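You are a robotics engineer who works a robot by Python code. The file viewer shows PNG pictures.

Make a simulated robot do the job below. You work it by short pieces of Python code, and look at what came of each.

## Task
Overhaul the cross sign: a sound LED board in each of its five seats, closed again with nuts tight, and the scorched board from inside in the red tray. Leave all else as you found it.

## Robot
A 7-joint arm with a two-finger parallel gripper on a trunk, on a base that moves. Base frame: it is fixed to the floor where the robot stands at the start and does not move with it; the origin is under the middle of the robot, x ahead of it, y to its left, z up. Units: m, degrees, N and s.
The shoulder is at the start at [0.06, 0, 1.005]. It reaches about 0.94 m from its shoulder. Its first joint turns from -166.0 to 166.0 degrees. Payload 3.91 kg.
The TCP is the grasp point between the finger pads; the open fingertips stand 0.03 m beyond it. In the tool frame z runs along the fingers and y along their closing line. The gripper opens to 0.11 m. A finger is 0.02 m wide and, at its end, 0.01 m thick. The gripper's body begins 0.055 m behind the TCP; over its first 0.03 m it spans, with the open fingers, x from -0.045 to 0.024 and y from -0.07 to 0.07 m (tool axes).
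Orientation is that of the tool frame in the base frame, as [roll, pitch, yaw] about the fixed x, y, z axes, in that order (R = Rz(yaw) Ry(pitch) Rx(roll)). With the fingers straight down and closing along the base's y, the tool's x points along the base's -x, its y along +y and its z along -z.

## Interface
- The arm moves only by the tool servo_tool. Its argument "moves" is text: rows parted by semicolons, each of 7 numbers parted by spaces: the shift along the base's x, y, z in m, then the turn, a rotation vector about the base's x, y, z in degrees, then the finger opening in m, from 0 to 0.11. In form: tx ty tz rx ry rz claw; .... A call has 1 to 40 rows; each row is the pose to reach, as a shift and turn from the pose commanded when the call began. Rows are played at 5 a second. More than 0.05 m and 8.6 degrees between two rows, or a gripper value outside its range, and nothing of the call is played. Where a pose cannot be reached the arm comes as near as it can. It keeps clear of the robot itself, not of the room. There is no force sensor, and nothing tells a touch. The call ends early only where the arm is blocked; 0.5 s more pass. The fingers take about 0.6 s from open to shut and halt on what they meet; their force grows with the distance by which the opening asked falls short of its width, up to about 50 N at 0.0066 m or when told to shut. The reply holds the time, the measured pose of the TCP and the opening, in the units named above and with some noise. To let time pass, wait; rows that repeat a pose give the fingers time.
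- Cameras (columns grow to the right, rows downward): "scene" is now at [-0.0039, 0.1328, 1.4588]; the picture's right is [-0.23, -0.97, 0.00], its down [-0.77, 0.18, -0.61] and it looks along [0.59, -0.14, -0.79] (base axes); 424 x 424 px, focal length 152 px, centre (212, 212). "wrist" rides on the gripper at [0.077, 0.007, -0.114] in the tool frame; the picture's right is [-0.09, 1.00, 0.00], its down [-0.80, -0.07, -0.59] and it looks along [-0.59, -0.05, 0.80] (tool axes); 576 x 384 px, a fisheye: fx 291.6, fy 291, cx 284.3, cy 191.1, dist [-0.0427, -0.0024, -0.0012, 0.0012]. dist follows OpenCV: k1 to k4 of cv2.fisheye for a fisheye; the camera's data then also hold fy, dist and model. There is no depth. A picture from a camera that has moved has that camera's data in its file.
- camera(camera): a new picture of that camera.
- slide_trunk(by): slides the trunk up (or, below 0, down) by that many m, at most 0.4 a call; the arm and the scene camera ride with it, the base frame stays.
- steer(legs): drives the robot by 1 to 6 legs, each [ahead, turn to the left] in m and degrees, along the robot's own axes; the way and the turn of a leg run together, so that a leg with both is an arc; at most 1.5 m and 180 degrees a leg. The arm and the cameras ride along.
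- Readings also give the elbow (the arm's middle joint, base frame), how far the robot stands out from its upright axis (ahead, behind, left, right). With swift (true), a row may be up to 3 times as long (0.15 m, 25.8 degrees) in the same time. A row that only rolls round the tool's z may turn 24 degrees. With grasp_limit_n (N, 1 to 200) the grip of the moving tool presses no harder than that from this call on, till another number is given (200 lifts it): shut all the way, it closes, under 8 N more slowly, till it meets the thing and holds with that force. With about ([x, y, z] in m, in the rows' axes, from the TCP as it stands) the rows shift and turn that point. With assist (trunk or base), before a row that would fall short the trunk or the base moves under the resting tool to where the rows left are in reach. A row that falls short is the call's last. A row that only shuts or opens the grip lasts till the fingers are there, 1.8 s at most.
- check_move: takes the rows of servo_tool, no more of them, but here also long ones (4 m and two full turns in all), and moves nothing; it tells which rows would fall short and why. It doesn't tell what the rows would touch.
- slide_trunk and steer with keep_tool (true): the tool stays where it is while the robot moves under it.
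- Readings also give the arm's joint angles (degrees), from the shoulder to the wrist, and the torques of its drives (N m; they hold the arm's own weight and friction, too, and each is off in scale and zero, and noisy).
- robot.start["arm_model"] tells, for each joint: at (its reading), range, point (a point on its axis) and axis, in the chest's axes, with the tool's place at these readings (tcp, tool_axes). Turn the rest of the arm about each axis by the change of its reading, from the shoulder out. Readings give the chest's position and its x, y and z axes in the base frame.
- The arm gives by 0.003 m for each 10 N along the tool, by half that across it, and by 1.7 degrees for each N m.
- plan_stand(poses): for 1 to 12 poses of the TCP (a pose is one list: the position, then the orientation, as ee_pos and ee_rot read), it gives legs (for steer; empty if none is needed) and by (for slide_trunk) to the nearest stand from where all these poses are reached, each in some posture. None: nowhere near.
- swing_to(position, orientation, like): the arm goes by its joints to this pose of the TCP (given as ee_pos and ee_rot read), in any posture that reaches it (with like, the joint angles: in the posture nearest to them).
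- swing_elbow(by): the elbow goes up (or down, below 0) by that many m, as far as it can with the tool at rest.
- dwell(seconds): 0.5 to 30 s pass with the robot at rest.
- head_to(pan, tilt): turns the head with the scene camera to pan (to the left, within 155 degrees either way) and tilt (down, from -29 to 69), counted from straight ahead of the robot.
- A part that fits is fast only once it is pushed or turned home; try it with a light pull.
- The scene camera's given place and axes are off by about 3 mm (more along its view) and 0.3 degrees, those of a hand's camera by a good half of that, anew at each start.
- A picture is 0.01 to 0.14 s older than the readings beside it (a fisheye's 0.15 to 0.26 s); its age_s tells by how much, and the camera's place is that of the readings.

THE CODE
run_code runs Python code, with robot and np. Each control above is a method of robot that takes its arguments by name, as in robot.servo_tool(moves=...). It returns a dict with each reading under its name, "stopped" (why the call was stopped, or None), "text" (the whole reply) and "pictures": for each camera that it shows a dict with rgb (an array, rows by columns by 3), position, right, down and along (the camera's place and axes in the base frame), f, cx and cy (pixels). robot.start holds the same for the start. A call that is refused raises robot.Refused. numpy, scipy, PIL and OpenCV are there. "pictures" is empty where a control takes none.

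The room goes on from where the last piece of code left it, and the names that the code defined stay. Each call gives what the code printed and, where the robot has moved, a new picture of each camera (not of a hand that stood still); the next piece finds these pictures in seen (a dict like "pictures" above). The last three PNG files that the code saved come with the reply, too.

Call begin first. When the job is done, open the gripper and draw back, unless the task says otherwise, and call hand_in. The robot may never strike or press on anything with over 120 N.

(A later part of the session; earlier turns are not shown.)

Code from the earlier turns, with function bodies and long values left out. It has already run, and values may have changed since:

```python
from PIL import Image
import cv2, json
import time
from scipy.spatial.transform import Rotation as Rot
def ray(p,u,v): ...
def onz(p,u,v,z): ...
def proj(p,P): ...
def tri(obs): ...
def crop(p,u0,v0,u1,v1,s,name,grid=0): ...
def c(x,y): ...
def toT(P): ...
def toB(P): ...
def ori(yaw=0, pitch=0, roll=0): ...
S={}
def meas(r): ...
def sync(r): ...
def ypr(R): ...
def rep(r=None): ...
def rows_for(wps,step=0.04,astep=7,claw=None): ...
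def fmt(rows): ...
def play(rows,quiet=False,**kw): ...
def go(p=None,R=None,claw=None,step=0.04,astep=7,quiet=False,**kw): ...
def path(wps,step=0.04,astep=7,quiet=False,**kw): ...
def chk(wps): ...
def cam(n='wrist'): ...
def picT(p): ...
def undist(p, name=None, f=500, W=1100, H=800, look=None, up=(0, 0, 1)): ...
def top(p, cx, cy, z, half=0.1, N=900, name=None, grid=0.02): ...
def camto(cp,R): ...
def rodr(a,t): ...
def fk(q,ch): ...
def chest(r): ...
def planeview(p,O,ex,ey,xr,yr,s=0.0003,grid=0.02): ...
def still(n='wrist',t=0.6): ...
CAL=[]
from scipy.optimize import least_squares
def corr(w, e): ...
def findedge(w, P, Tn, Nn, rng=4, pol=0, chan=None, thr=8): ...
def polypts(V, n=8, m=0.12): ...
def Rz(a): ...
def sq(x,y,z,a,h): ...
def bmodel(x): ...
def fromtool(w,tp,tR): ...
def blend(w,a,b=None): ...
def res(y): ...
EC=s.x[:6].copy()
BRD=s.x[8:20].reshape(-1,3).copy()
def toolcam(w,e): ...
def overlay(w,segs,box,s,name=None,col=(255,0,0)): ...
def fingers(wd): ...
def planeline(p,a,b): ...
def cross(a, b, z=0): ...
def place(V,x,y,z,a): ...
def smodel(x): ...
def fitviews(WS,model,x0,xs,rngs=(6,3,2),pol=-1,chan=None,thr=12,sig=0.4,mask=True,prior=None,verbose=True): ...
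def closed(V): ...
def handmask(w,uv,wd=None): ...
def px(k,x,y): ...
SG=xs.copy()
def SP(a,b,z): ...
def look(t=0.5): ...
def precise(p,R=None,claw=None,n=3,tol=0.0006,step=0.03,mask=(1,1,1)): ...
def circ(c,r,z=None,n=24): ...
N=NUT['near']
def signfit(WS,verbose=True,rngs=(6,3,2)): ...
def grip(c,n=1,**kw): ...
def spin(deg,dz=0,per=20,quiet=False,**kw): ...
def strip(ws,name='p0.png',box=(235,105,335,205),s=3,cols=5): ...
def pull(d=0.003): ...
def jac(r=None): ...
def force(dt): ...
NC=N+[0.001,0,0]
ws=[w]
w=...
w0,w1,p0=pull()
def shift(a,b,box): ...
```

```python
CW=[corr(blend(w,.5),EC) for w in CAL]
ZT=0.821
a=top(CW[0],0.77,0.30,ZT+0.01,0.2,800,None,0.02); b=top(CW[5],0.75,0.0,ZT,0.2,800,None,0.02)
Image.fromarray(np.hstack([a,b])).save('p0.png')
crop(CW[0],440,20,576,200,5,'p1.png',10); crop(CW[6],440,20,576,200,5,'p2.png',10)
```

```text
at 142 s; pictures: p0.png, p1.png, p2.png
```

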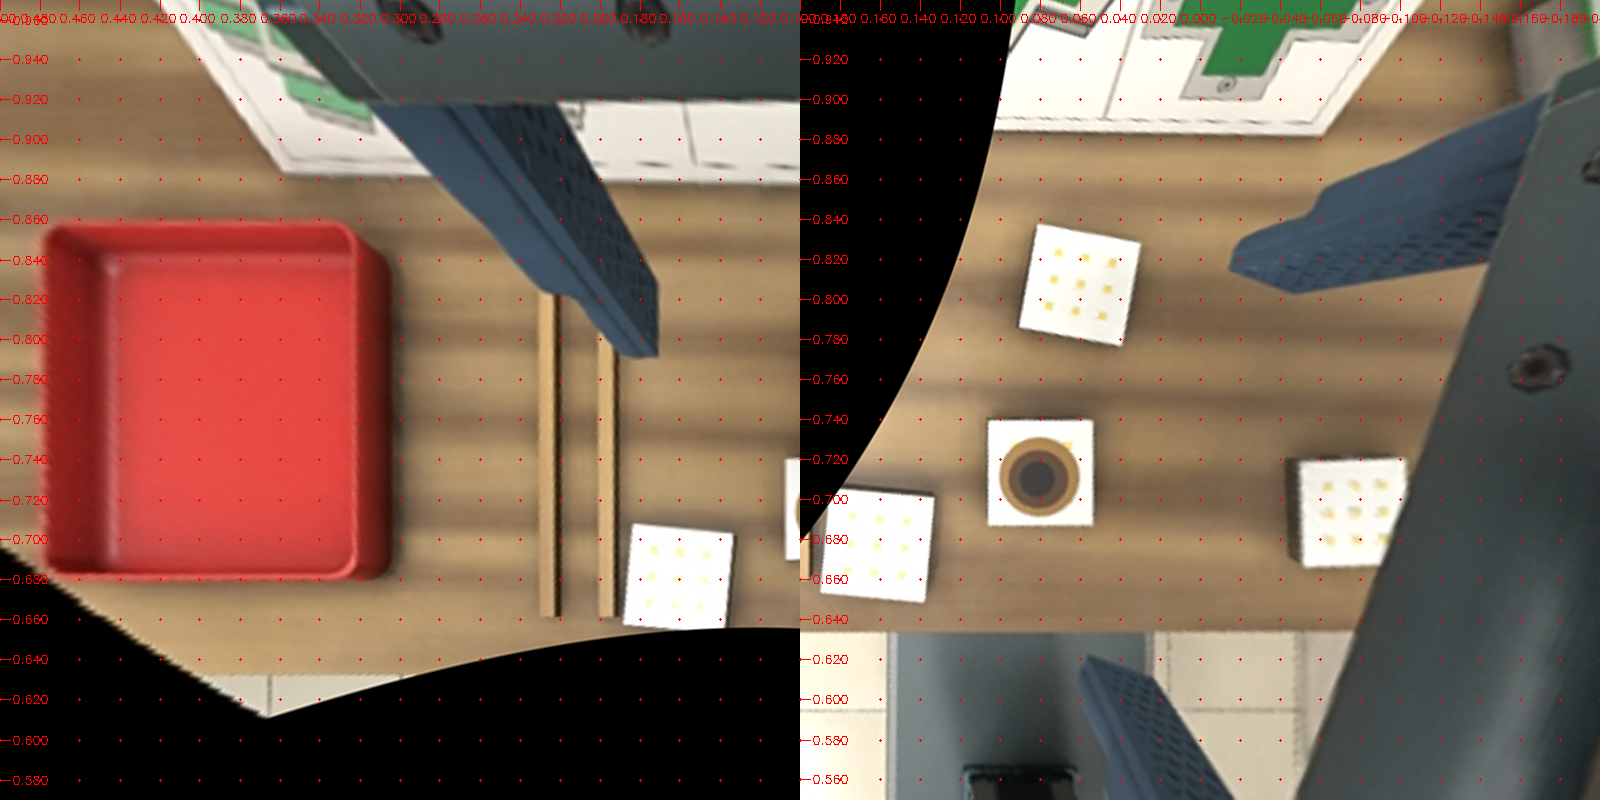

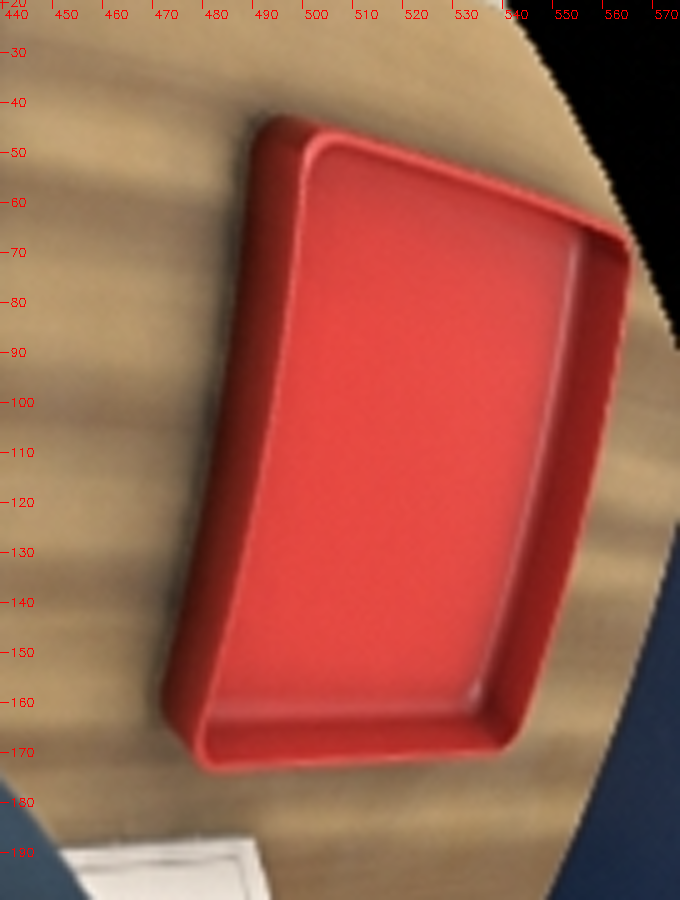

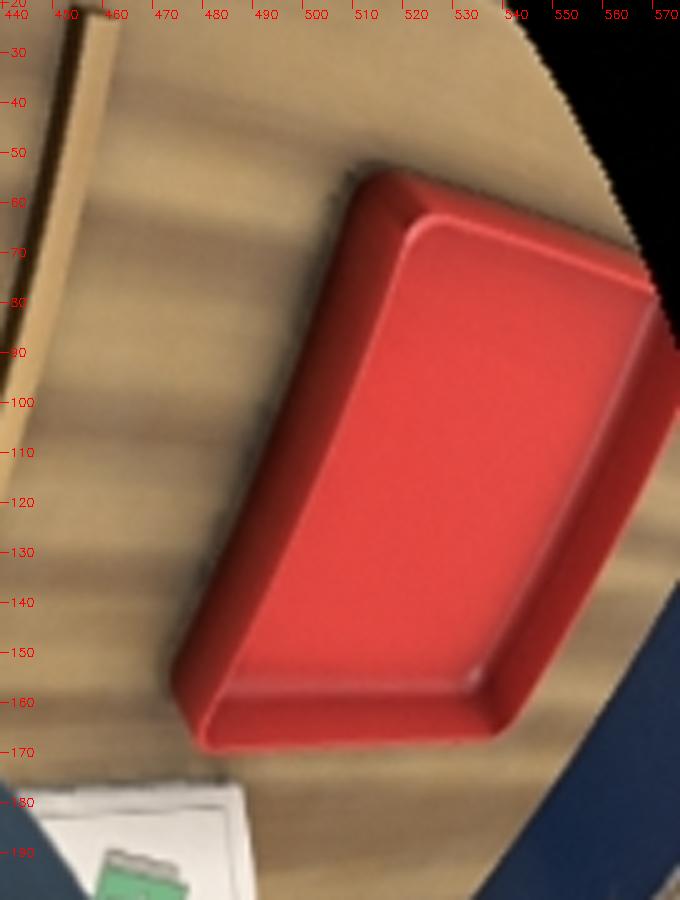

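```python
from scipy.ndimage import distance_transform_edt as edt
X0,Y0,RS=0.45,-0.7,0.002
def rast(polys):
    m=np.zeros((400,700),np.uint8)
    for P in polys:
        P=np.array(P)[:,:2]; cv2.fillPoly(m,[np.c_[(P[:,1]-Y0)/RS,(P[:,0]-X0)/RS].round().astype(np.int32)],1)
    return m
def rect(x0,x1,y0,y1): return [[x0,y0],[x1,y0],[x1,y1],[x0,y1]]
fixed=[rect(.68,.852,.312,.464),rect(.66,.826,.19,.232),rect(.882,1.1,-.062,.365),rect(1.1,1.24,-.7,.69),rect(.45,1.24,-.7,-.617)]
brds=[sq(b[0],b[1],0,b[2],.025) for b in BRD]
ring=np.vstack([polypts(cross(.168,.0675),12,0)[0],polypts(cross(.1243,.049),10,0)[0]])
def search(obst,pts,xmin=0.68):
    D=edt(1-rast(obst))*RS; best=[]
    for a in range(-45,45,3):
        Q=pts@Rz(a).T
        xs_=np.arange(xmin,0.80,0.004);ys_=np.arange(-0.45,0.45,0.004)
        I=((Q[None,:,0]+xs_[:,None]-X0)/RS).round().astype(int);Jx=((Q[None,:,1]+ys_[:,None]-Y0)/RS).round().astype(int)
        c=D[I[:,None,:],Jx[None,:,:]].min(2); k=np.unravel_index(c.argmax(),c.shape); best.append((round(c.max(),3),round(xs_[k[0]],3),round(ys_[k[1]],3),a))
    return sorted(best)[::-1][:2]
for sx,sy,sa in[(.904,-.312,8.4),(.845,-.312,8.4),(.845,-.36,8.4),(.845,-.36,0),(.845,-.365,-10),(.84,-.43,0),(.84,-.43,20),(.84,-.43,-20)]:
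    s_=[place(cross(.168,.0675),sx,sy,0,sa)]
    print((sx,sy,sa),'all boards',search(fixed+brds+s_,ring),'| without the first',search(fixed+brds[1:]+s_,ring))
```

```text
(0.904, -0.312, 8.4) all boards [(np.float64(0.006), np.float64(0.68), np.float64(-0.102), 24), (np.float64(0.004), np.float64(0.68), np.float64(-0.102), 27)] | without the first [(np.float64(0.007), np.float64(0.68), np.float64(-0.102), 24), (np.float64(0.004), np.float64(0.68), np.float64(-0.102), 27)]
(0.845, -0.312, 8.4) all boards [(np.float64(0.0), np.float64(0.68), np.float64(-0.45), 42), (np.float64(0.0), np.float64(0.68), np.float64(-0.45), 39)] | without the first [(np.float64(0.0), np.float64(0.68), np.float64(-0.45), 42), (np.float64(0.0), np.float64(0.68), np.float64(-0.45), 39)]
(0.845, -0.36, 8.4) all boards [(np.float64(0.004), np.float64(0.68), np.float64(-0.118), 0), (np.float64(0.002), np.float64(0.68), np.float64(-0.126), 3)] | without the first [(np.float64(0.004), np.float64(0.68), np.float64(-0.118), 0), (np.float64(0.002), np.float64(0.68), np.float64(-0.126), 3)]
(0.845, -0.36, 0) all boards [(np.float64(0.006), np.float64(0.68), np.float64(-0.118), 0), (np.float64(0.004), np.float64(0.688), np.float64(-0.118), 3)] | without the first [(np.float64(0.006), np.float64(0.68), np.float64(-0.118), 0), (np.float64(0.004), np.float64(0.688), np.float64(-0.118), 3)]
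(0.845, -0.365, -10) all boards [(np.float64(0.0), np.float64(0.68), np.float64(-0.45), 42), (np.float64(0.0), np.float64(0.68), np.float64(-0.45), 39)] | without the first [(np.float64(0.0), np.float64(0.68), np.float64(-0.45), 42), (np.float64(0.0), np.float64(0.68), np.float64(-0.45), 39)]
(0.84, -0.43, 0) all boards [(np.float64(0.02), np.float64(0.688), np.float64(-0.142), -6), (np.float64(0.02), np.float64(0.684), np.float64(-0.142), -9)] | without the first [(np.float64(0.031), np.float64(0.68), np.float64(-0.146), -6), (np.float64(0.03), np.float64(0.68), np.float64(-0.154), -3)]
(0.84, -0.43, 20) all boards [(np.float64(0.015), np.float64(0.68), np.float64(-0.13), -15), (np.float64(0.012), np.float64(0.68), np.float64(-0.13), -18)] | without the first [(np.float64(0.015), np.float64(0.68), np.float64(-0.13), -15), (np.float64(0.013), np.float64(0.68), np.float64(-0.114), 24)]
(0.84, -0.43, -20) all boards [(np.float64(0.014), np.float64(0.688), np.float64(-0.126), 0), (np.float64(0.014), np.float64(0.684), np.float64(-0.126), -3)] | without the first [(np.float64(0.023), np.float64(0.68), np.float64(-0.134), -45), (np.float64(0.021), np.float64(0.68), np.float64(-0.13), 42)]
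at 142 s; pictures: none, as the robot has not moved
```

```python
SG0=SG.copy()
ex=Rz(SG[3])[:,0]
go(S['p']-[0,0,0.001],quiet=True)
tgt=S['p']-0.07*ex
chk([(tgt,)])
go(tgt,step=0.004)
w=look(); print(w['tp'])
grip(0.045,2); 
go(S['p']+[0,0,0.06]); 
SG[:2]-=0.068*ex[:2]
V=[]
for pos,R in [((0.76,-0.33,1.03),ori(30,0)),((0.80,-0.32,1.05),ori(-30,0)),((0.85,-0.25,1.03),ori(-80,0))]:
    go(pos,R,astep=8); V.append(look())
xn=signfit(V,rngs=(12,8,4,2))
sg=[closed(place(cross(SG[4],SG[5]),*xn[:4])),closed(place(cross(SG[6],SG[7]),*xn[:4]))]
Image.fromarray(np.vstack([overlay(v,sg,(60,0,520,230),2) for v in V])).save('p0.png')
```

```text
every row is in reach
t 146.9 p [ 0.7021 -0.3411  0.9073] ypr [95.  -0.  -0.7] err [ 5.1  1.3 -0.6] w 0.0232 q [73.7, 36.5, 42.5, 136.4, -59.8, 27.1, -75.9] tq [2.12, -14.05, -0.22, 1.13, 0.17, 2.8, 0.02] stop None
[ 0.7023 -0.3417  0.9079]
t 149.0 p [ 0.6968 -0.3429  0.9083] ypr [95.1 -0.2  0. ] err [-0.2 -0.6  0.4] w 0.045 q [73.8, 36.2, 42.4, 136.7, -59.7, 27.6, -76.0] tq [-0.13, -12.73, 3.51, -2.28, -0.11, -0.06, -0.02] stop None
t 149.9 p [ 0.6986 -0.3423  0.9688] ypr [95.1 -0.2  0. ] err [1.6 0.1 0.9] w 0.045 q [84.3, 29.1, 55.2, 136.3, -45.1, 34.6, -88.4] tq [-1.0, -10.57, 3.53, -3.13, -0.08, 0.03, 0.07] stop None
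t 152.1 p [ 0.76   -0.3301  1.0298] ypr [29.6  0.1 -0. ] err [-0.  -0.1 -0.2] w 0.045 q [70.2, 20.8, 46.7, 125.6, -22.6, 41.9, -38.0] tq [-0.43, -10.74, 2.9, -5.05, -0.15, -0.01, -0.01] stop None
t 154.5 p [ 0.7996 -0.3208  1.0501] ypr [-30.4  -0.   -0.2] err [-0.4 -0.8  0.1] w 0.045 q [54.1, 19.3, 33.1, 119.0, -14.8, 45.6, 18.4] tq [-0.37, -12.07, 2.03, -5.32, -0.07, -0.06, -0.03] stop None
t 157.0 p [ 0.8497 -0.2516  1.0293] ypr [-80.3  -0.    0.2] err [-0.3 -1.6 -0.7] w 0.045 q [33.7, 22.8, 22.8, 115.6, -12.4, 43.7, 76.7] tq [-0.94, -13.85, 1.77, -5.44, -0.17, -0.14, -0.03] stop None
sign shift mm/deg [4.2 0.9 0.1] 0.1
at 158 s; pictures: scene, wrist, p0.png
```

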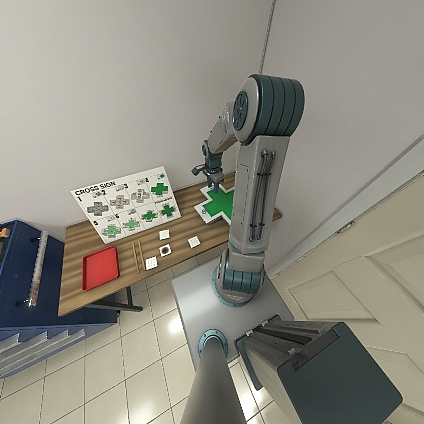

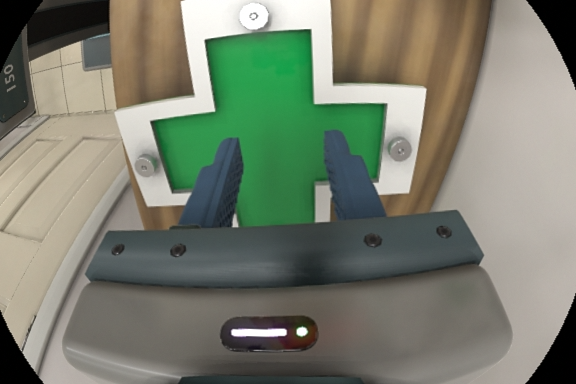

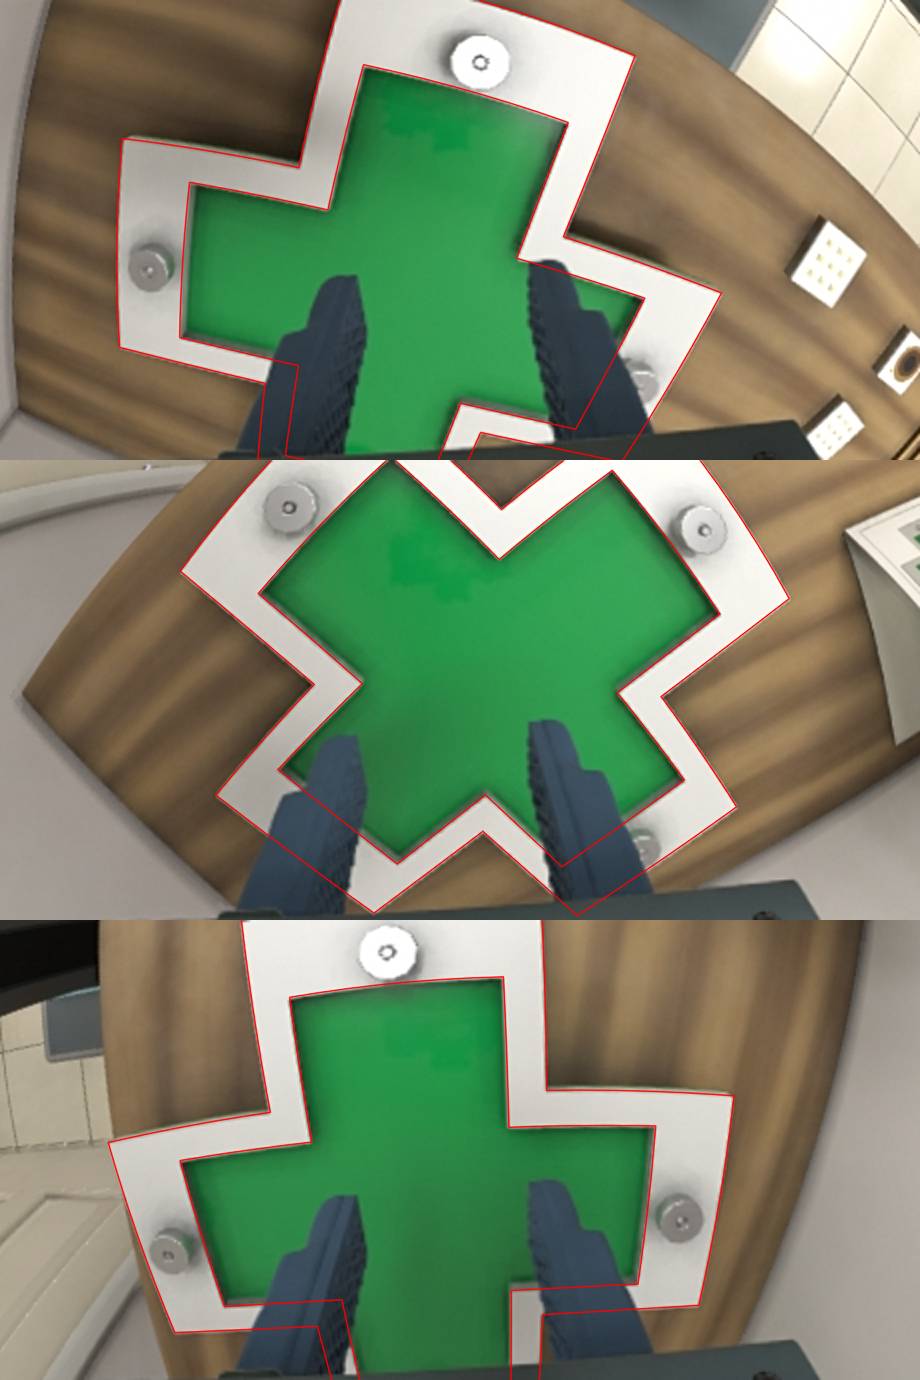

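```python
SG[:4]=xn; SG[2]=0.8732
def nutpos(k): return SP(*dict(near=(-.1405,0),left=(0,.1405),far=(.1405,0),right=(0,-.1405))[k],0)
FP,FT,FN=smodel(np.r_[0,0,0,0,SG[4:]])
def pose6(x): return np.array(x[:3]),Rz(x[3])@Rot.from_rotvec([x[4],x[5],0],degrees=True).as_matrix()
def fmodel(x):
    t,R=pose6(x); return FP@R.T+t,FT@R.T,FN@R.T
def fit1(w,model,x0,xs,rngs=(5,2.5,2),pol=-1,chan=(0.5,0,0.5),thr=12,prior=None):
    x=np.array(x0,float)
    for rng in rngs:
        uv,n,ok=findedge(w,*model(x),rng=rng,pol=pol,chan=chan,thr=thr); ok&=handmask(w,uv)
        def res(x):
            r=((proj(w,model(x)[0])-uv)*n).sum(1)[ok]/0.3
            return r if prior is None else np.r_[r,prior(x)]
        s=least_squares(res,x,loss='soft_l1',f_scale=1.5,x_scale=xs); x=s.x
    return x,int(ok.sum()),np.sqrt((s.fun**2).mean())*.3
def relh(w):
    # tool position in the frame's own axes (frame top = 0)
    x,n,e=fit1(w,fmodel,np.r_[SG[:4],0,0],[.001,.001,.001,1,1,1],prior=lambda x:x[4:]/0.3)
    t,R=pose6(x); return (w['tp']-t)@R,x
def toyaw(y,**kw): 
    d=y-S['yaw']; 
    if abs(d)>0.01: spin(d,quiet=True,**kw)
    S['yaw']=y
def stroke(k,z,lo,hi,dz=0.0008,test=True):
    N=nutpos(k)
    if S['claw']<0.035: grip(0.04,2,quiet=True)
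    toyaw(lo,per=22)
    go(N+[0,0,z],ori(lo,0),quiet=True)
    w=look(); e=N+[0,0,z]-w['tp']
    if np.abs(e).max()>0.0008 and np.abs(e).max()<0.004: go(S['p']+0.6*e,quiet=True)
    grip(0.0,1,quiet=True); wa=look(); ha,_=relh(wa)
    spin(hi-lo,dz,per=18,quiet=True); S['yaw']=hi
    wb=look(); hb,x=relh(wb); s='h %.1f -> %.1f'%(ha[2]*1000,hb[2]*1000); free=False; wc=wb
    if test:
        p0=S['p'].copy(); go(p0+[0,0,0.0035],quiet=True); wc=look(); hc,_=relh(wc); s+=' pulled %.1f'%(hc[2]*1000)
        free=hc[2]-hb[2]>0.0015
        if not free: go(p0,quiet=True)
    print(k,s,'w',wb['wd'],'sign',((x[:3]-SG[:3])*1000).round(1),round(x[3]-SG[3],1),'elbow',toT(S['r']['elbow']).round(2),'q7',S['r']['joint angles'][6],'FREE' if free else '')
    return free,wa,wc
N=nutpos('near')
go(N+[0,0,0.96],ori(-120,0),0.04,astep=8); S['yaw']=-120; toyaw(-190)
precise(N+[0,0,0.925],n=1)
ws=[]
for i in range(2):
    free,wa,wc=stroke('near',0.9075+0.001*i,-190,80); ws+=[wa,wc]
    if free: break
strip(ws,cols=4)
```

```text
t 159.0 p [ 0.7021 -0.3408  0.9593] ypr [-120.2   -0.1   -0.1] err [-0.2  0.6 -0.7] w 0.04 q [45.3, 20.4, 10.4, 135.6, -8.6, 24.7, 92.4] tq [-0.74, -12.61, 0.34, -3.02, -0.2, 0.03, 0.05] stop None
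at [ 0.7037 -0.3433  0.9249] err [ 1.4 -1.9 -0.1] ypr [169.9   0.1  -0.1] q [30.5, 26.1, -6.2, 135.7, 8.5, 18.7, 145.9] w 0.04
near h 33.0 -> 33.7 pulled 33.7 w 0.0242 sign [ 0.8 -0.8  1.5] 0.0 elbow [ 0.49 -0.41  1.39] q7 -53.6 
near h 34.6 -> 35.3 pulled 35.4 w 0.023 sign [ 0.8 -1.   1.3] 0.1 elbow [ 0.49 -0.41  1.39] q7 -53.4
at 184 s; pictures: scene, wrist, p0.png
```

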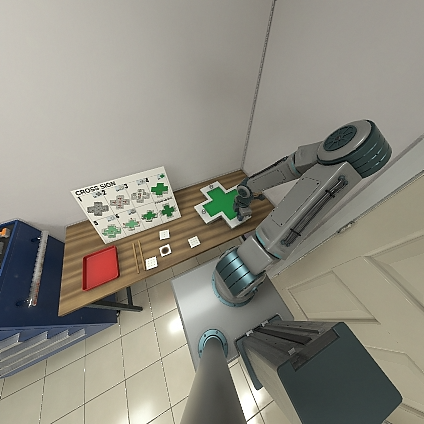

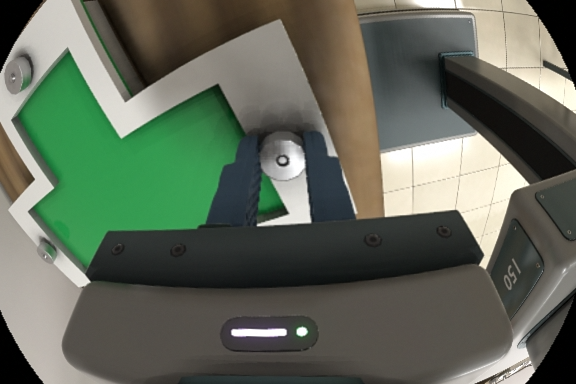

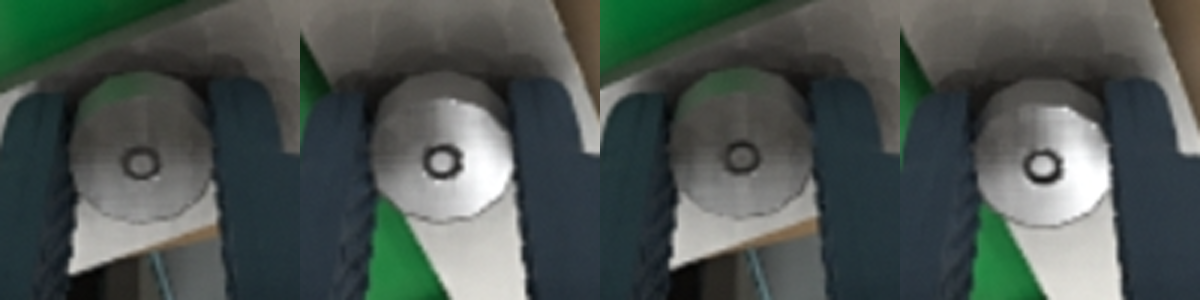

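```python
rise={'near':0.0029,'left':0,'far':0,'right':0}; turns={'near':1045,'left':0,'far':0,'right':0}
t0=time.time(); ws=[]
for i in range(8):
    free,wa,wc=stroke('near',0.9055+rise['near'],-195,85,dz=0.0005); ws+=[wc]
    rise['near']+=0.00078; turns['near']+=280
    if free: break
strip(ws,cols=4); print(time.time()-t0,rise)
```

```text
near h 33.8 -> 35.0 pulled 35.1 w 0.0231 sign [ 0.5 -0.6  0.7] -0.2 elbow [ 0.49 -0.41  1.38] q7 -58.3 
near h 35.0 -> 36.0 pulled 38.9 w 0.023 sign [ 0.3 -0.6  0.6] 0.1 elbow [ 0.48 -0.42  1.38] q7 -58.4 FREE
74.0806782245636 {'near': 0.0044599999999999996, 'left': 0, 'far': 0, 'right': 0}
at 209 s; pictures: scene, wrist, p0.png
```

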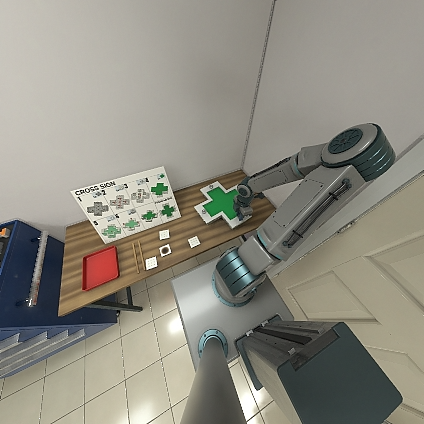

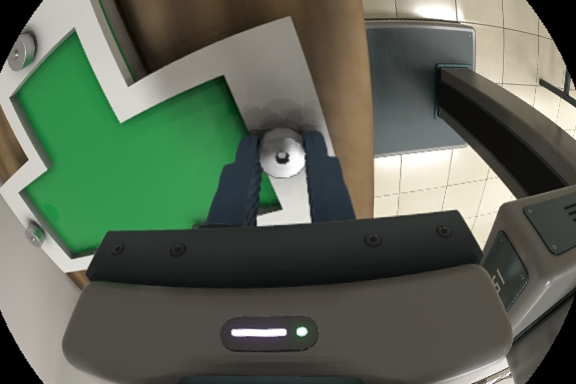

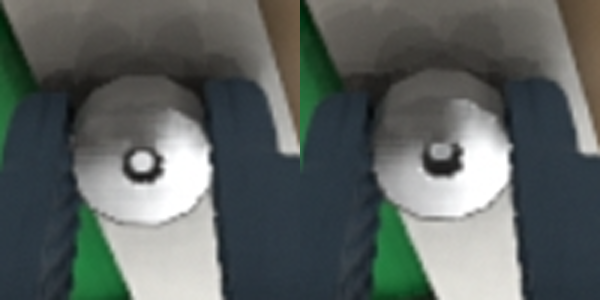

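```python
go(S['p']+[0,0,0.02],step=0.003); w=look(); wn=w
go(S['p']+[0,0,0.04],quiet=True); toyaw(0)
PARK={'near':(0.765,-0.02),'left':(0.765,-0.095),'far':(0.83,-0.02),'right':(0.83,-0.095)}
def parknut(k,below):
    x,y=PARK[k]
    go((x,y,S['p'][2]),ori(0,0),quiet=True); S['yaw']=0
    precise((x,y,0.875),n=1)
    z=ZT+below
    off=S['p']-look()['tp']
    go(np.array([x,y,z+0.003])+off,step=0.01,quiet=True); w1=look(); t1=np.array(S['r']['joint torques'])
    go(np.array([x,y,z-0.001])+off,step=0.002,quiet=True); w2=look(); t2=np.array(S['r']['joint torques'])
    print('z',w1['tp'][2].round(4),w2['tp'][2].round(4),'dF',force(t2-t1).round(1))
    grip(0.04,2,quiet=True); go(S['p']+[0,0,0.06],step=0.02,quiet=True); w3=look()
    return [w1,w2,w3]
ws=parknut('near',0.0313)
strip([wn]+ws,box=(200,60,370,210),s=3,cols=2)
```

```text
t 210.9 p [ 0.7015 -0.342   0.9323] ypr [84.7  0.2  0.1] err [-0.5 -1.1 -0.2] w 0.023 q [87.0, 41.9, 60.0, 136.0, -64.0, 39.7, -62.0] tq [-0.47, -13.2, 5.41, -2.29, -0.08, 0.01, 0.0] stop None
at [ 0.7665 -0.0213  0.8759] err [ 1.5 -1.3  0.9] ypr [-0.2  0.2 -0.2] q [5.9, 39.0, 28.4, 132.5, -56.9, 21.1, 71.9] w 0.023
z 0.8549 0.8547 dF [  0.5   0.8 -12.7]
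at 224 s; pictures: scene, wrist, p0.png
```

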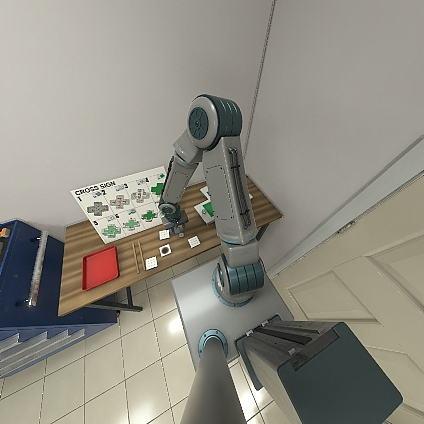

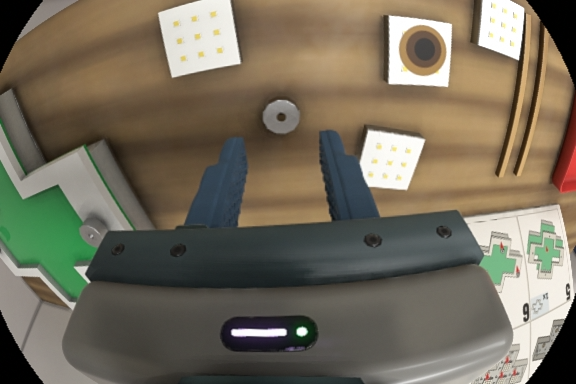

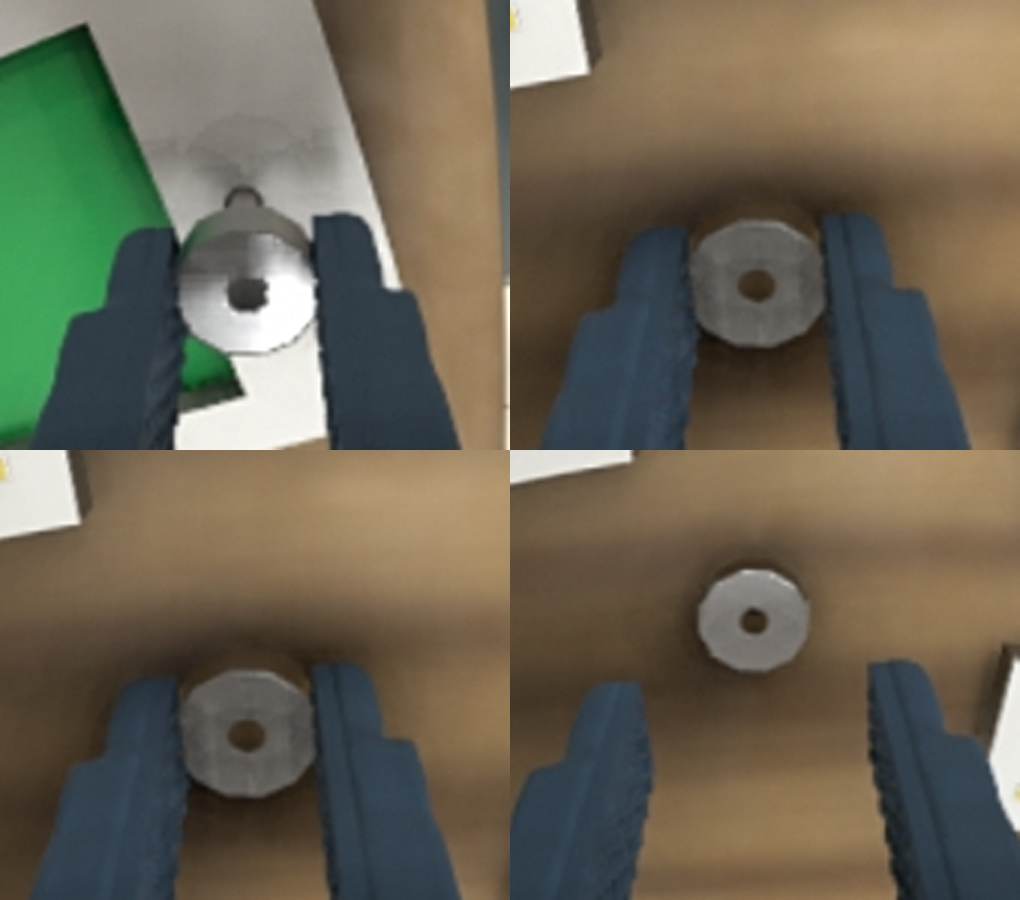

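```python
def touch(x,y,zexp,R=None,claw=0.0):
    go((x,y,zexp+0.05),R,claw,quiet=True); go((x,y,zexp+0.034),step=0.01,quiet=True)
    w=look(); t0=np.array(S['r']['joint torques']); out=[]
    for i in range(6):
        go(S['p']-[0,0,0.0015],quiet=True); w=look(); F=force(np.array(S['r']['joint torques'])-t0)
        out.append((round(S['p'][2],4),round(w['tp'][2],4),round(F[2],1)))
        if F[2]<-6: break
    print(np.array(out)); go(S['p']+[0,0,0.03],quiet=True); return w
touch(0.80,-0.10,ZT+0.002)
go(S['p']+[0,0,0.07],quiet=True)
P=SP(0.04,0.146,0); w=touch(P[0],P[1],0.8732+0.001,ori(8.5,0)); print(relh(w))
```

```text
[[ 0.8555  0.8552 -0.7   ]
 [ 0.854   0.8536 -0.7   ]
 [ 0.8525  0.8514 -0.5   ]
 [ 0.851   0.8501 -0.8   ]
 [ 0.8495  0.8499 -1.8   ]
 [ 0.848   0.8499 -6.8   ]]
[[  0.9067   0.907   -0.3   ]
 [  0.9052   0.9054  -0.3   ]
 [  0.9037   0.9042  -1.4   ]
 [  0.9022   0.9041  -5.7   ]
 [  0.9007   0.9041 -11.2   ]]
(array([0.0408, 0.1465, 0.0303]), array([ 0.8401, -0.3211,  0.8738,  8.4154, -0.0022, -0.0518]))
at 241 s; pictures: scene, wrist
```

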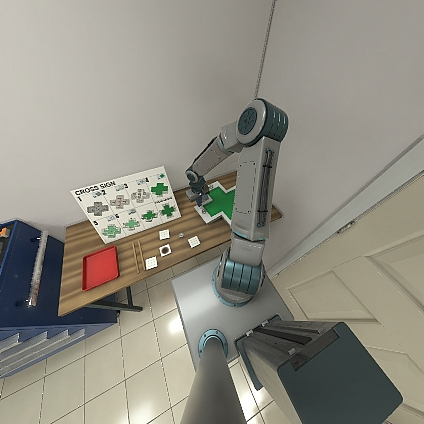

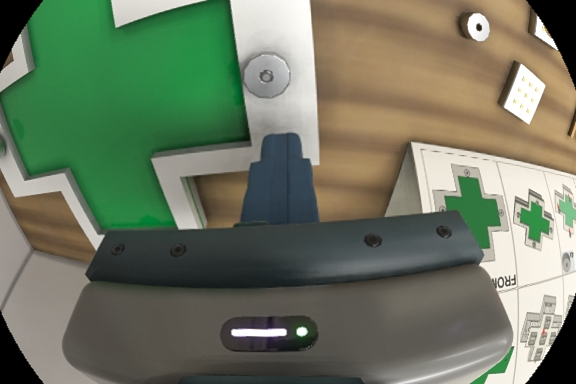

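```python
ZT=0.820; SG[2]=0.8738
def approach(k,lo):
    N=nutpos(k)
    go([*S['p'][:2],max(S['p'][2],0.96)],quiet=True)
    S['yaw']=ypr(S['R'])[0]
    go(N+[0,0,0.96],ori(S['yaw'],0),0.04,quiet=True); toyaw(lo,per=20)
    w=precise(N+[0,0,0.93],n=1); h,x=relh(w); print('sign',((x[:3]-SG[:3])*1000).round(1),round(x[3]-SG[3],2)); return w
def unscrew(k,lo,hi,nmax=7):
    ws=[]
    for i in range(nmax):
        test=turns[k]+hi-lo>800
        free,wa,wc=stroke(k,0.9062+rise[k],lo,hi,dz=0.0005,test=test); ws+=[wa,wc]
        rise[k]+=0.001*(hi-lo)/360; turns[k]+=hi-lo
        if free: break
    strip(ws,cols=4); print(turns[k]); return free
approach('left',-165)
free=unscrew('left',-165,125,6)
```

```text
at [ 0.82   -0.1811  0.9297] err [-0.5  0.6 -0.3] ypr [-165.1    0.1   -0.1] q [5.3, 29.3, -1.0, 126.2, 1.6, 24.7, 157.3] w 0.04
sign [ 0.4 -0.7  0.4] 0.11
left h 32.9 -> 33.6 w 0.0246 sign [ 0.7 -0.7  0.4] 0.2 elbow [ 0.63 -0.37  1.35] q7 -73.2 
left h 33.6 -> 34.4 w 0.0229 sign [-0.  -1.4  0.5] 0.1 elbow [ 0.63 -0.36  1.35] q7 -72.7 
left h 33.9 -> 34.6 pulled 34.7 w 0.0246 sign [-0.5 -1.   1. ] 0.2 elbow [ 0.64 -0.37  1.35] q7 -72.2 
left h 34.4 -> 35.1 pulled 35.1 w 0.0227 sign [-0.3 -1.2  0.4] 0.2 elbow [ 0.63 -0.36  1.35] q7 -72.5 
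left h 35.7 -> 36.3 pulled 39.2 w 0.0245 sign [-0.2 -0.6 -0. ] 0.0 elbow [ 0.63 -0.37  1.35] q7 -73.0 FREE
1450
at 304 s; pictures: scene, wrist, p0.png
```

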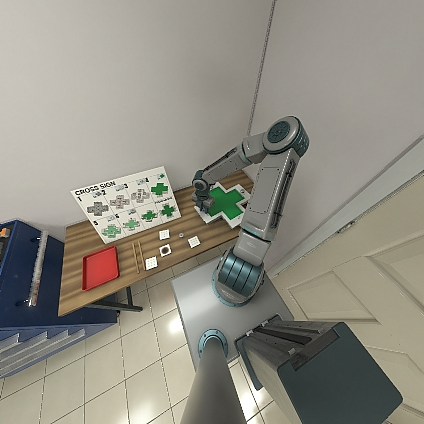

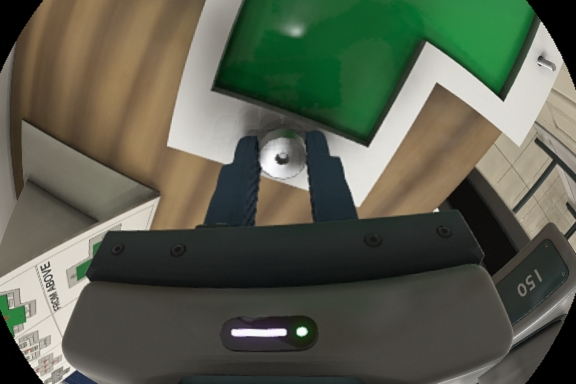

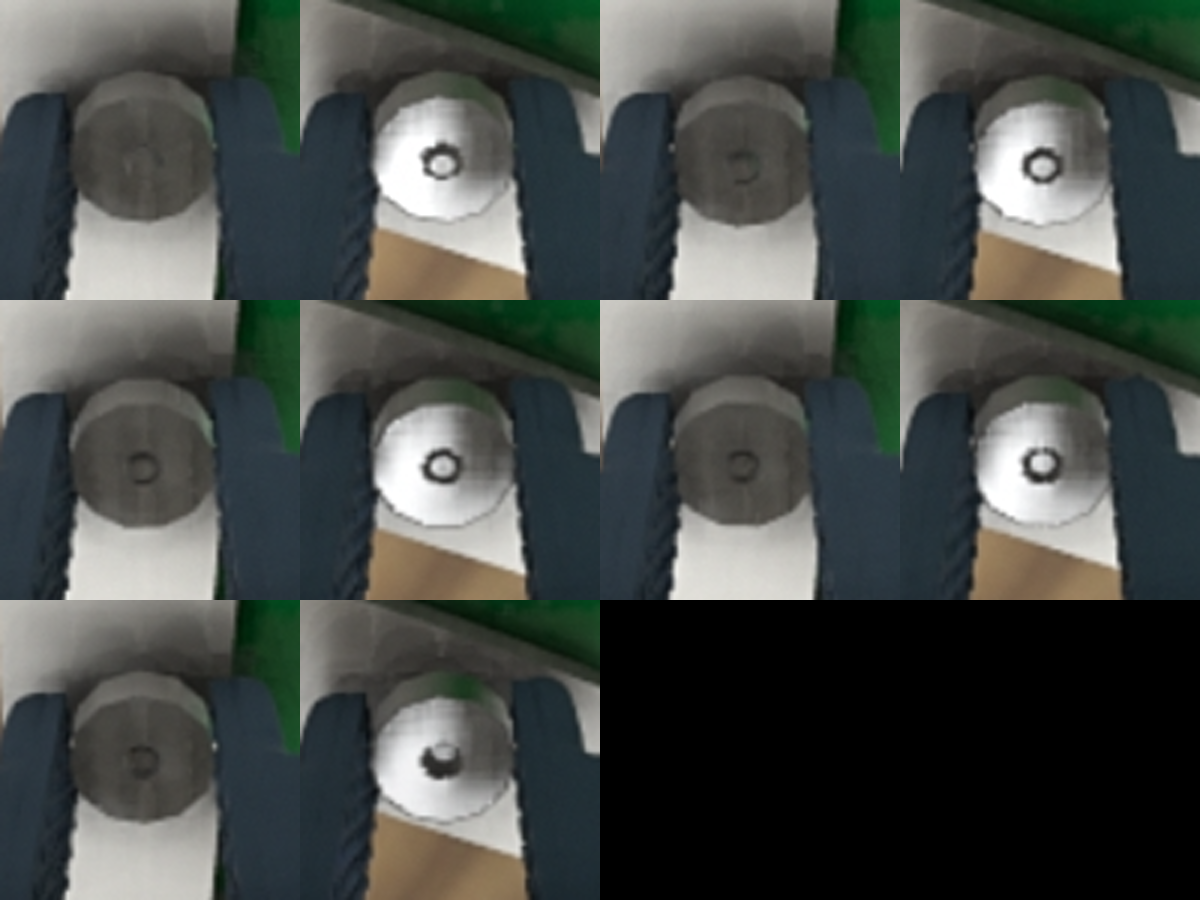

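```python
def lower(zmin,step=0.0015,Fstop=4,verbose=True):
    w=look(); t0=np.array(S['r']['joint torques']); out=[]
    while S['p'][2]-step>zmin:
        go(S['p']-[0,0,step],quiet=True); w=look(); F=force(np.array(S['r']['joint torques'])-t0)
        out.append((round(S['p'][2],4),round(float(w['tp'][2]),4),round(float(F[2]),1)))
        if F[2]<-Fstop: break
    if verbose: print([tuple(map(float,o)) for o in out])
    return w
ws=[]
go(S['p']+[0,0,0.02],step=0.003); ws.append(look()); ws.append(look(4))
go(S['p']+[0,0,0.04],quiet=True); ws.append(look()); toyaw(0); ws.append(look())
def parknut(k):
    x,y=PARK[k]
    go((x,y,S['p'][2]),ori(0,0),quiet=True); S['yaw']=0
    go((x,y,0.859),step=0.025,quiet=True); w1=look()
    w2=lower(0.848,0.002,3)
    grip(0.04,2,quiet=True); go(S['p']+[0,0,0.06],step=0.02,quiet=True); w3=look()
    return [w1,w2,w3]
ws+=parknut('left'); print([w['wd'] for w in ws])
strip(ws,cols=4)
```

```text
t 306.0 p [ 0.8208 -0.1822  0.9337] ypr [124.8   0.1  -0.2] err [ 0.3 -0.5  0.3] w 0.0245 q [55.9, 49.0, 62.6, 126.1, -64.0, 48.1, -75.4] tq [-0.43, -14.46, 6.46, -2.91, -0.06, 0.05, -0.03] stop None
[(0.857, 0.8572, 0.0), (0.855, 0.8547, 0.5), (0.853, 0.8541, 0.7), (0.851, 0.8522, -4.2)]
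[0.0245, 0.0245, 0.0245, 0.0245, 0.0245, 0.0245, 0.0396]
at 324 s; pictures: scene, wrist, p0.png
```

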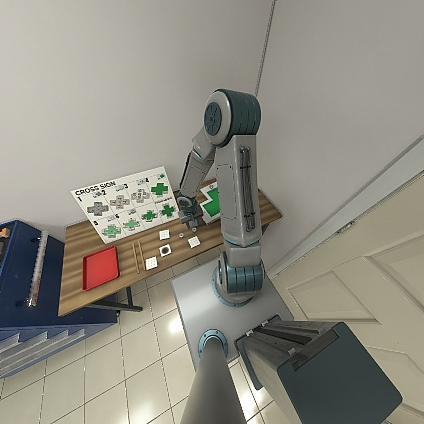

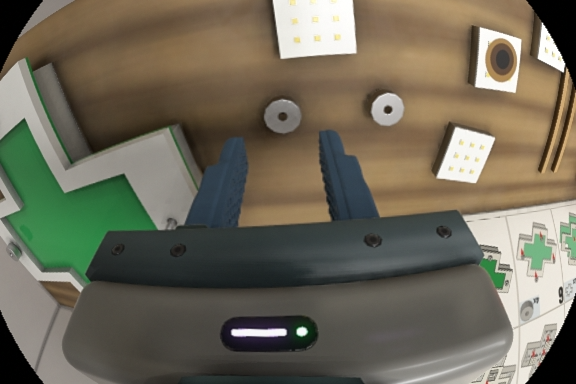

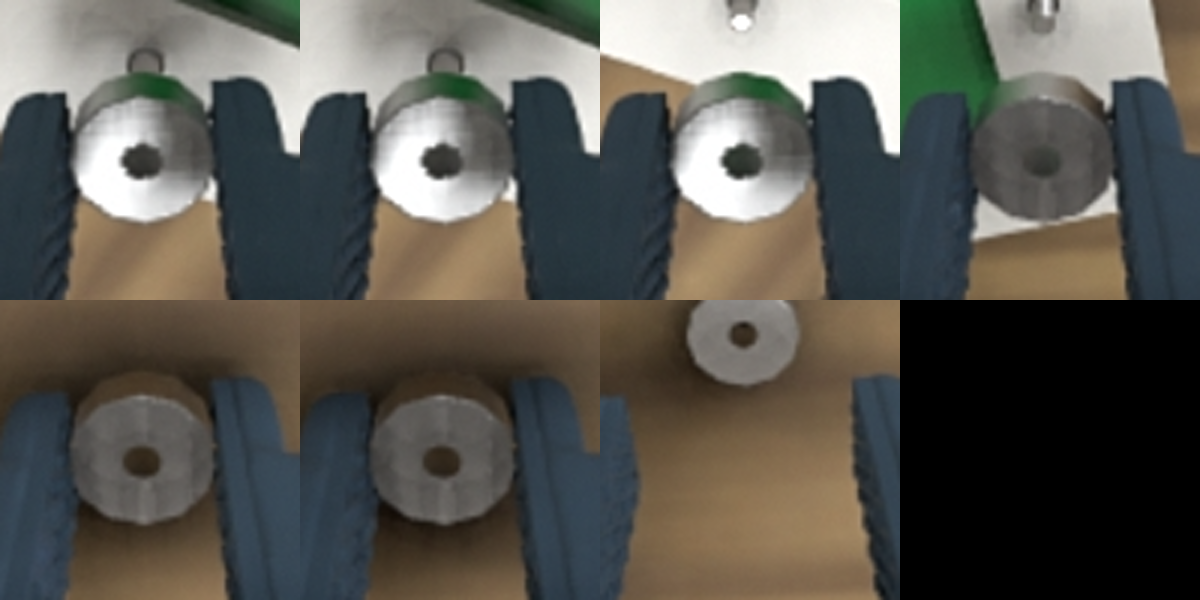

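```python
approach('right',-200)
free=unscrew('right',-200,90,6)
```

```text
at [ 0.8613 -0.46    0.9302] err [-0.7 -0.4  0.2] ypr [159.8   0.2  -0. ] q [29.7, 43.6, -9.0, 96.3, 9.3, 41.1, 156.8] w 0.0396
sign [0.  0.  0.6] 0.07
right h 31.7 -> 33.5 w 0.0229 sign [ 0.6 -2.5  2.1] -0.1 elbow [ 0.56 -0.46  1.29] q7 -84.6 
right h 32.6 -> 34.7 w 0.0245 sign [ 0.8 -2.1  2.8] -0.1 elbow [ 0.55 -0.46  1.29] q7 -84.7 
right h 33.0 -> 35.1 pulled 35.1 w 0.0231 sign [ 0.6 -2.5  3.1] -0.1 elbow [ 0.55 -0.46  1.29] q7 -84.5 
right h 33.1 -> 35.1 pulled 35.2 w 0.0246 sign [ 0.2 -2.4  3.1] -0.0 elbow [ 0.56 -0.46  1.29] q7 -84.8 
right h 34.6 -> 37.3 pulled 39.9 w 0.0231 sign [ 1.  -2.5  2.5] -0.0 elbow [ 0.55 -0.46  1.29] q7 -84.5 FREE
1450
at 392 s; pictures: scene, wrist, p0.png
```

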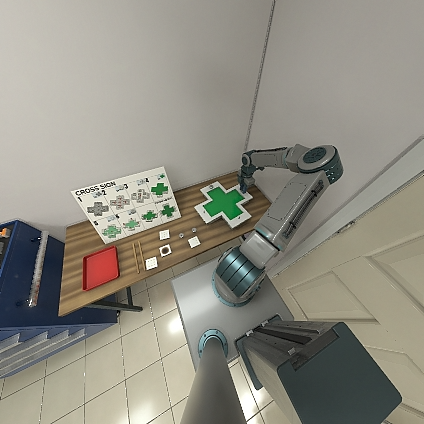

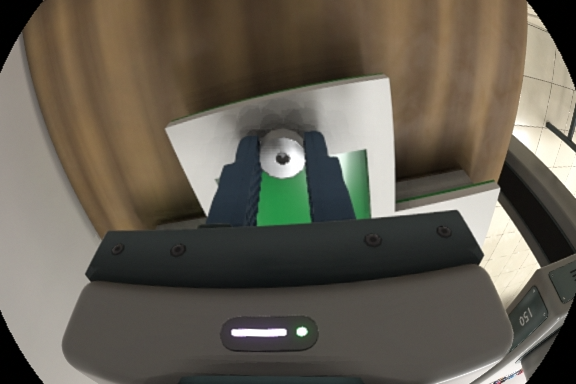

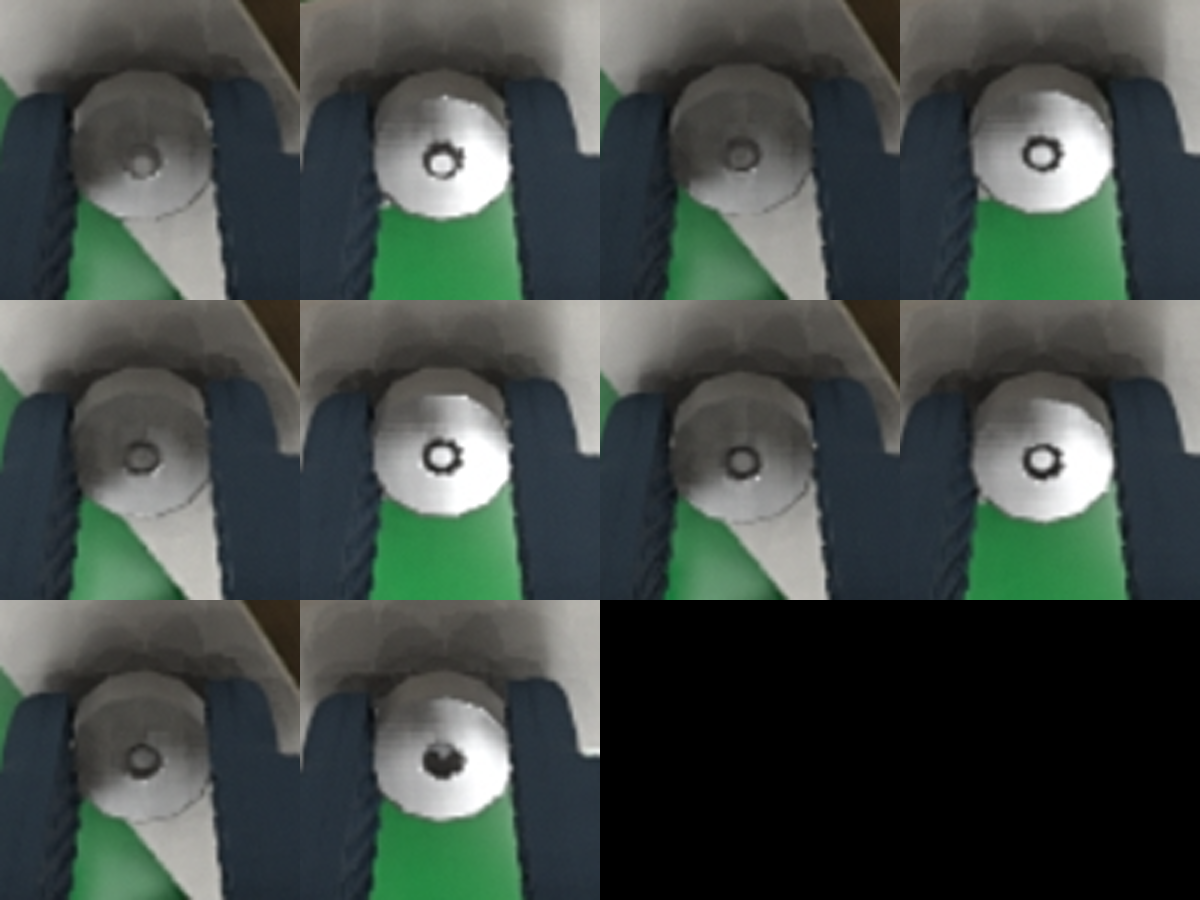

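```python
go(S['p']+[0,0,0.02],step=0.003,quiet=True); go(S['p']+[0,0,0.04],quiet=True); toyaw(0)
ws=parknut('right'); strip(ws,'p1.png',cols=3)
approach('far',-145)
free=unscrew('far',-145,145,6)
```

```text
[(0.857, 0.8577, 0.0), (0.855, 0.8557, 0.1), (0.853, 0.8541, 0.2), (0.851, 0.8527, -2.2), (0.849, 0.8527, -8.5)]
at [ 0.9807 -0.2994  0.9299] err [ 0.5  0.5 -0.1] ypr [-145.2   -0.1   -0. ] q [22.3, 47.7, 9.3, 87.6, -9.6, 45.4, 135.9] w 0.0401
sign [-0.3  0.9  0.4] -0.08
far h 32.3 -> 32.5 w 0.023 sign [ 0.6 -0.3  0.8] -0.1 elbow [ 0.67 -0.41  1.24] q7 -119.8 
far h 32.9 -> 33.6 w 0.0244 sign [0.  0.4 0.3] -0.0 elbow [ 0.67 -0.41  1.24] q7 -119.9 
far h 34.0 -> 35.0 pulled 34.8 w 0.0231 sign [-0.5 -0.9  1.8] 0.0 elbow [ 0.67 -0.41  1.24] q7 -119.8 
far h 34.4 -> 35.3 pulled 35.3 w 0.0246 sign [ 0.3 -0.7 -0.1] 0.0 elbow [ 0.67 -0.41  1.24] q7 -119.5 
far h 35.2 -> 35.6 pulled 39.0 w 0.0227 sign [-0.1 -0.8  2.5] -0.0 elbow [ 0.67 -0.41  1.24] q7 -119.5 FREE
1450
at 473 s; pictures: scene, wrist, p1.png, p0.png
```

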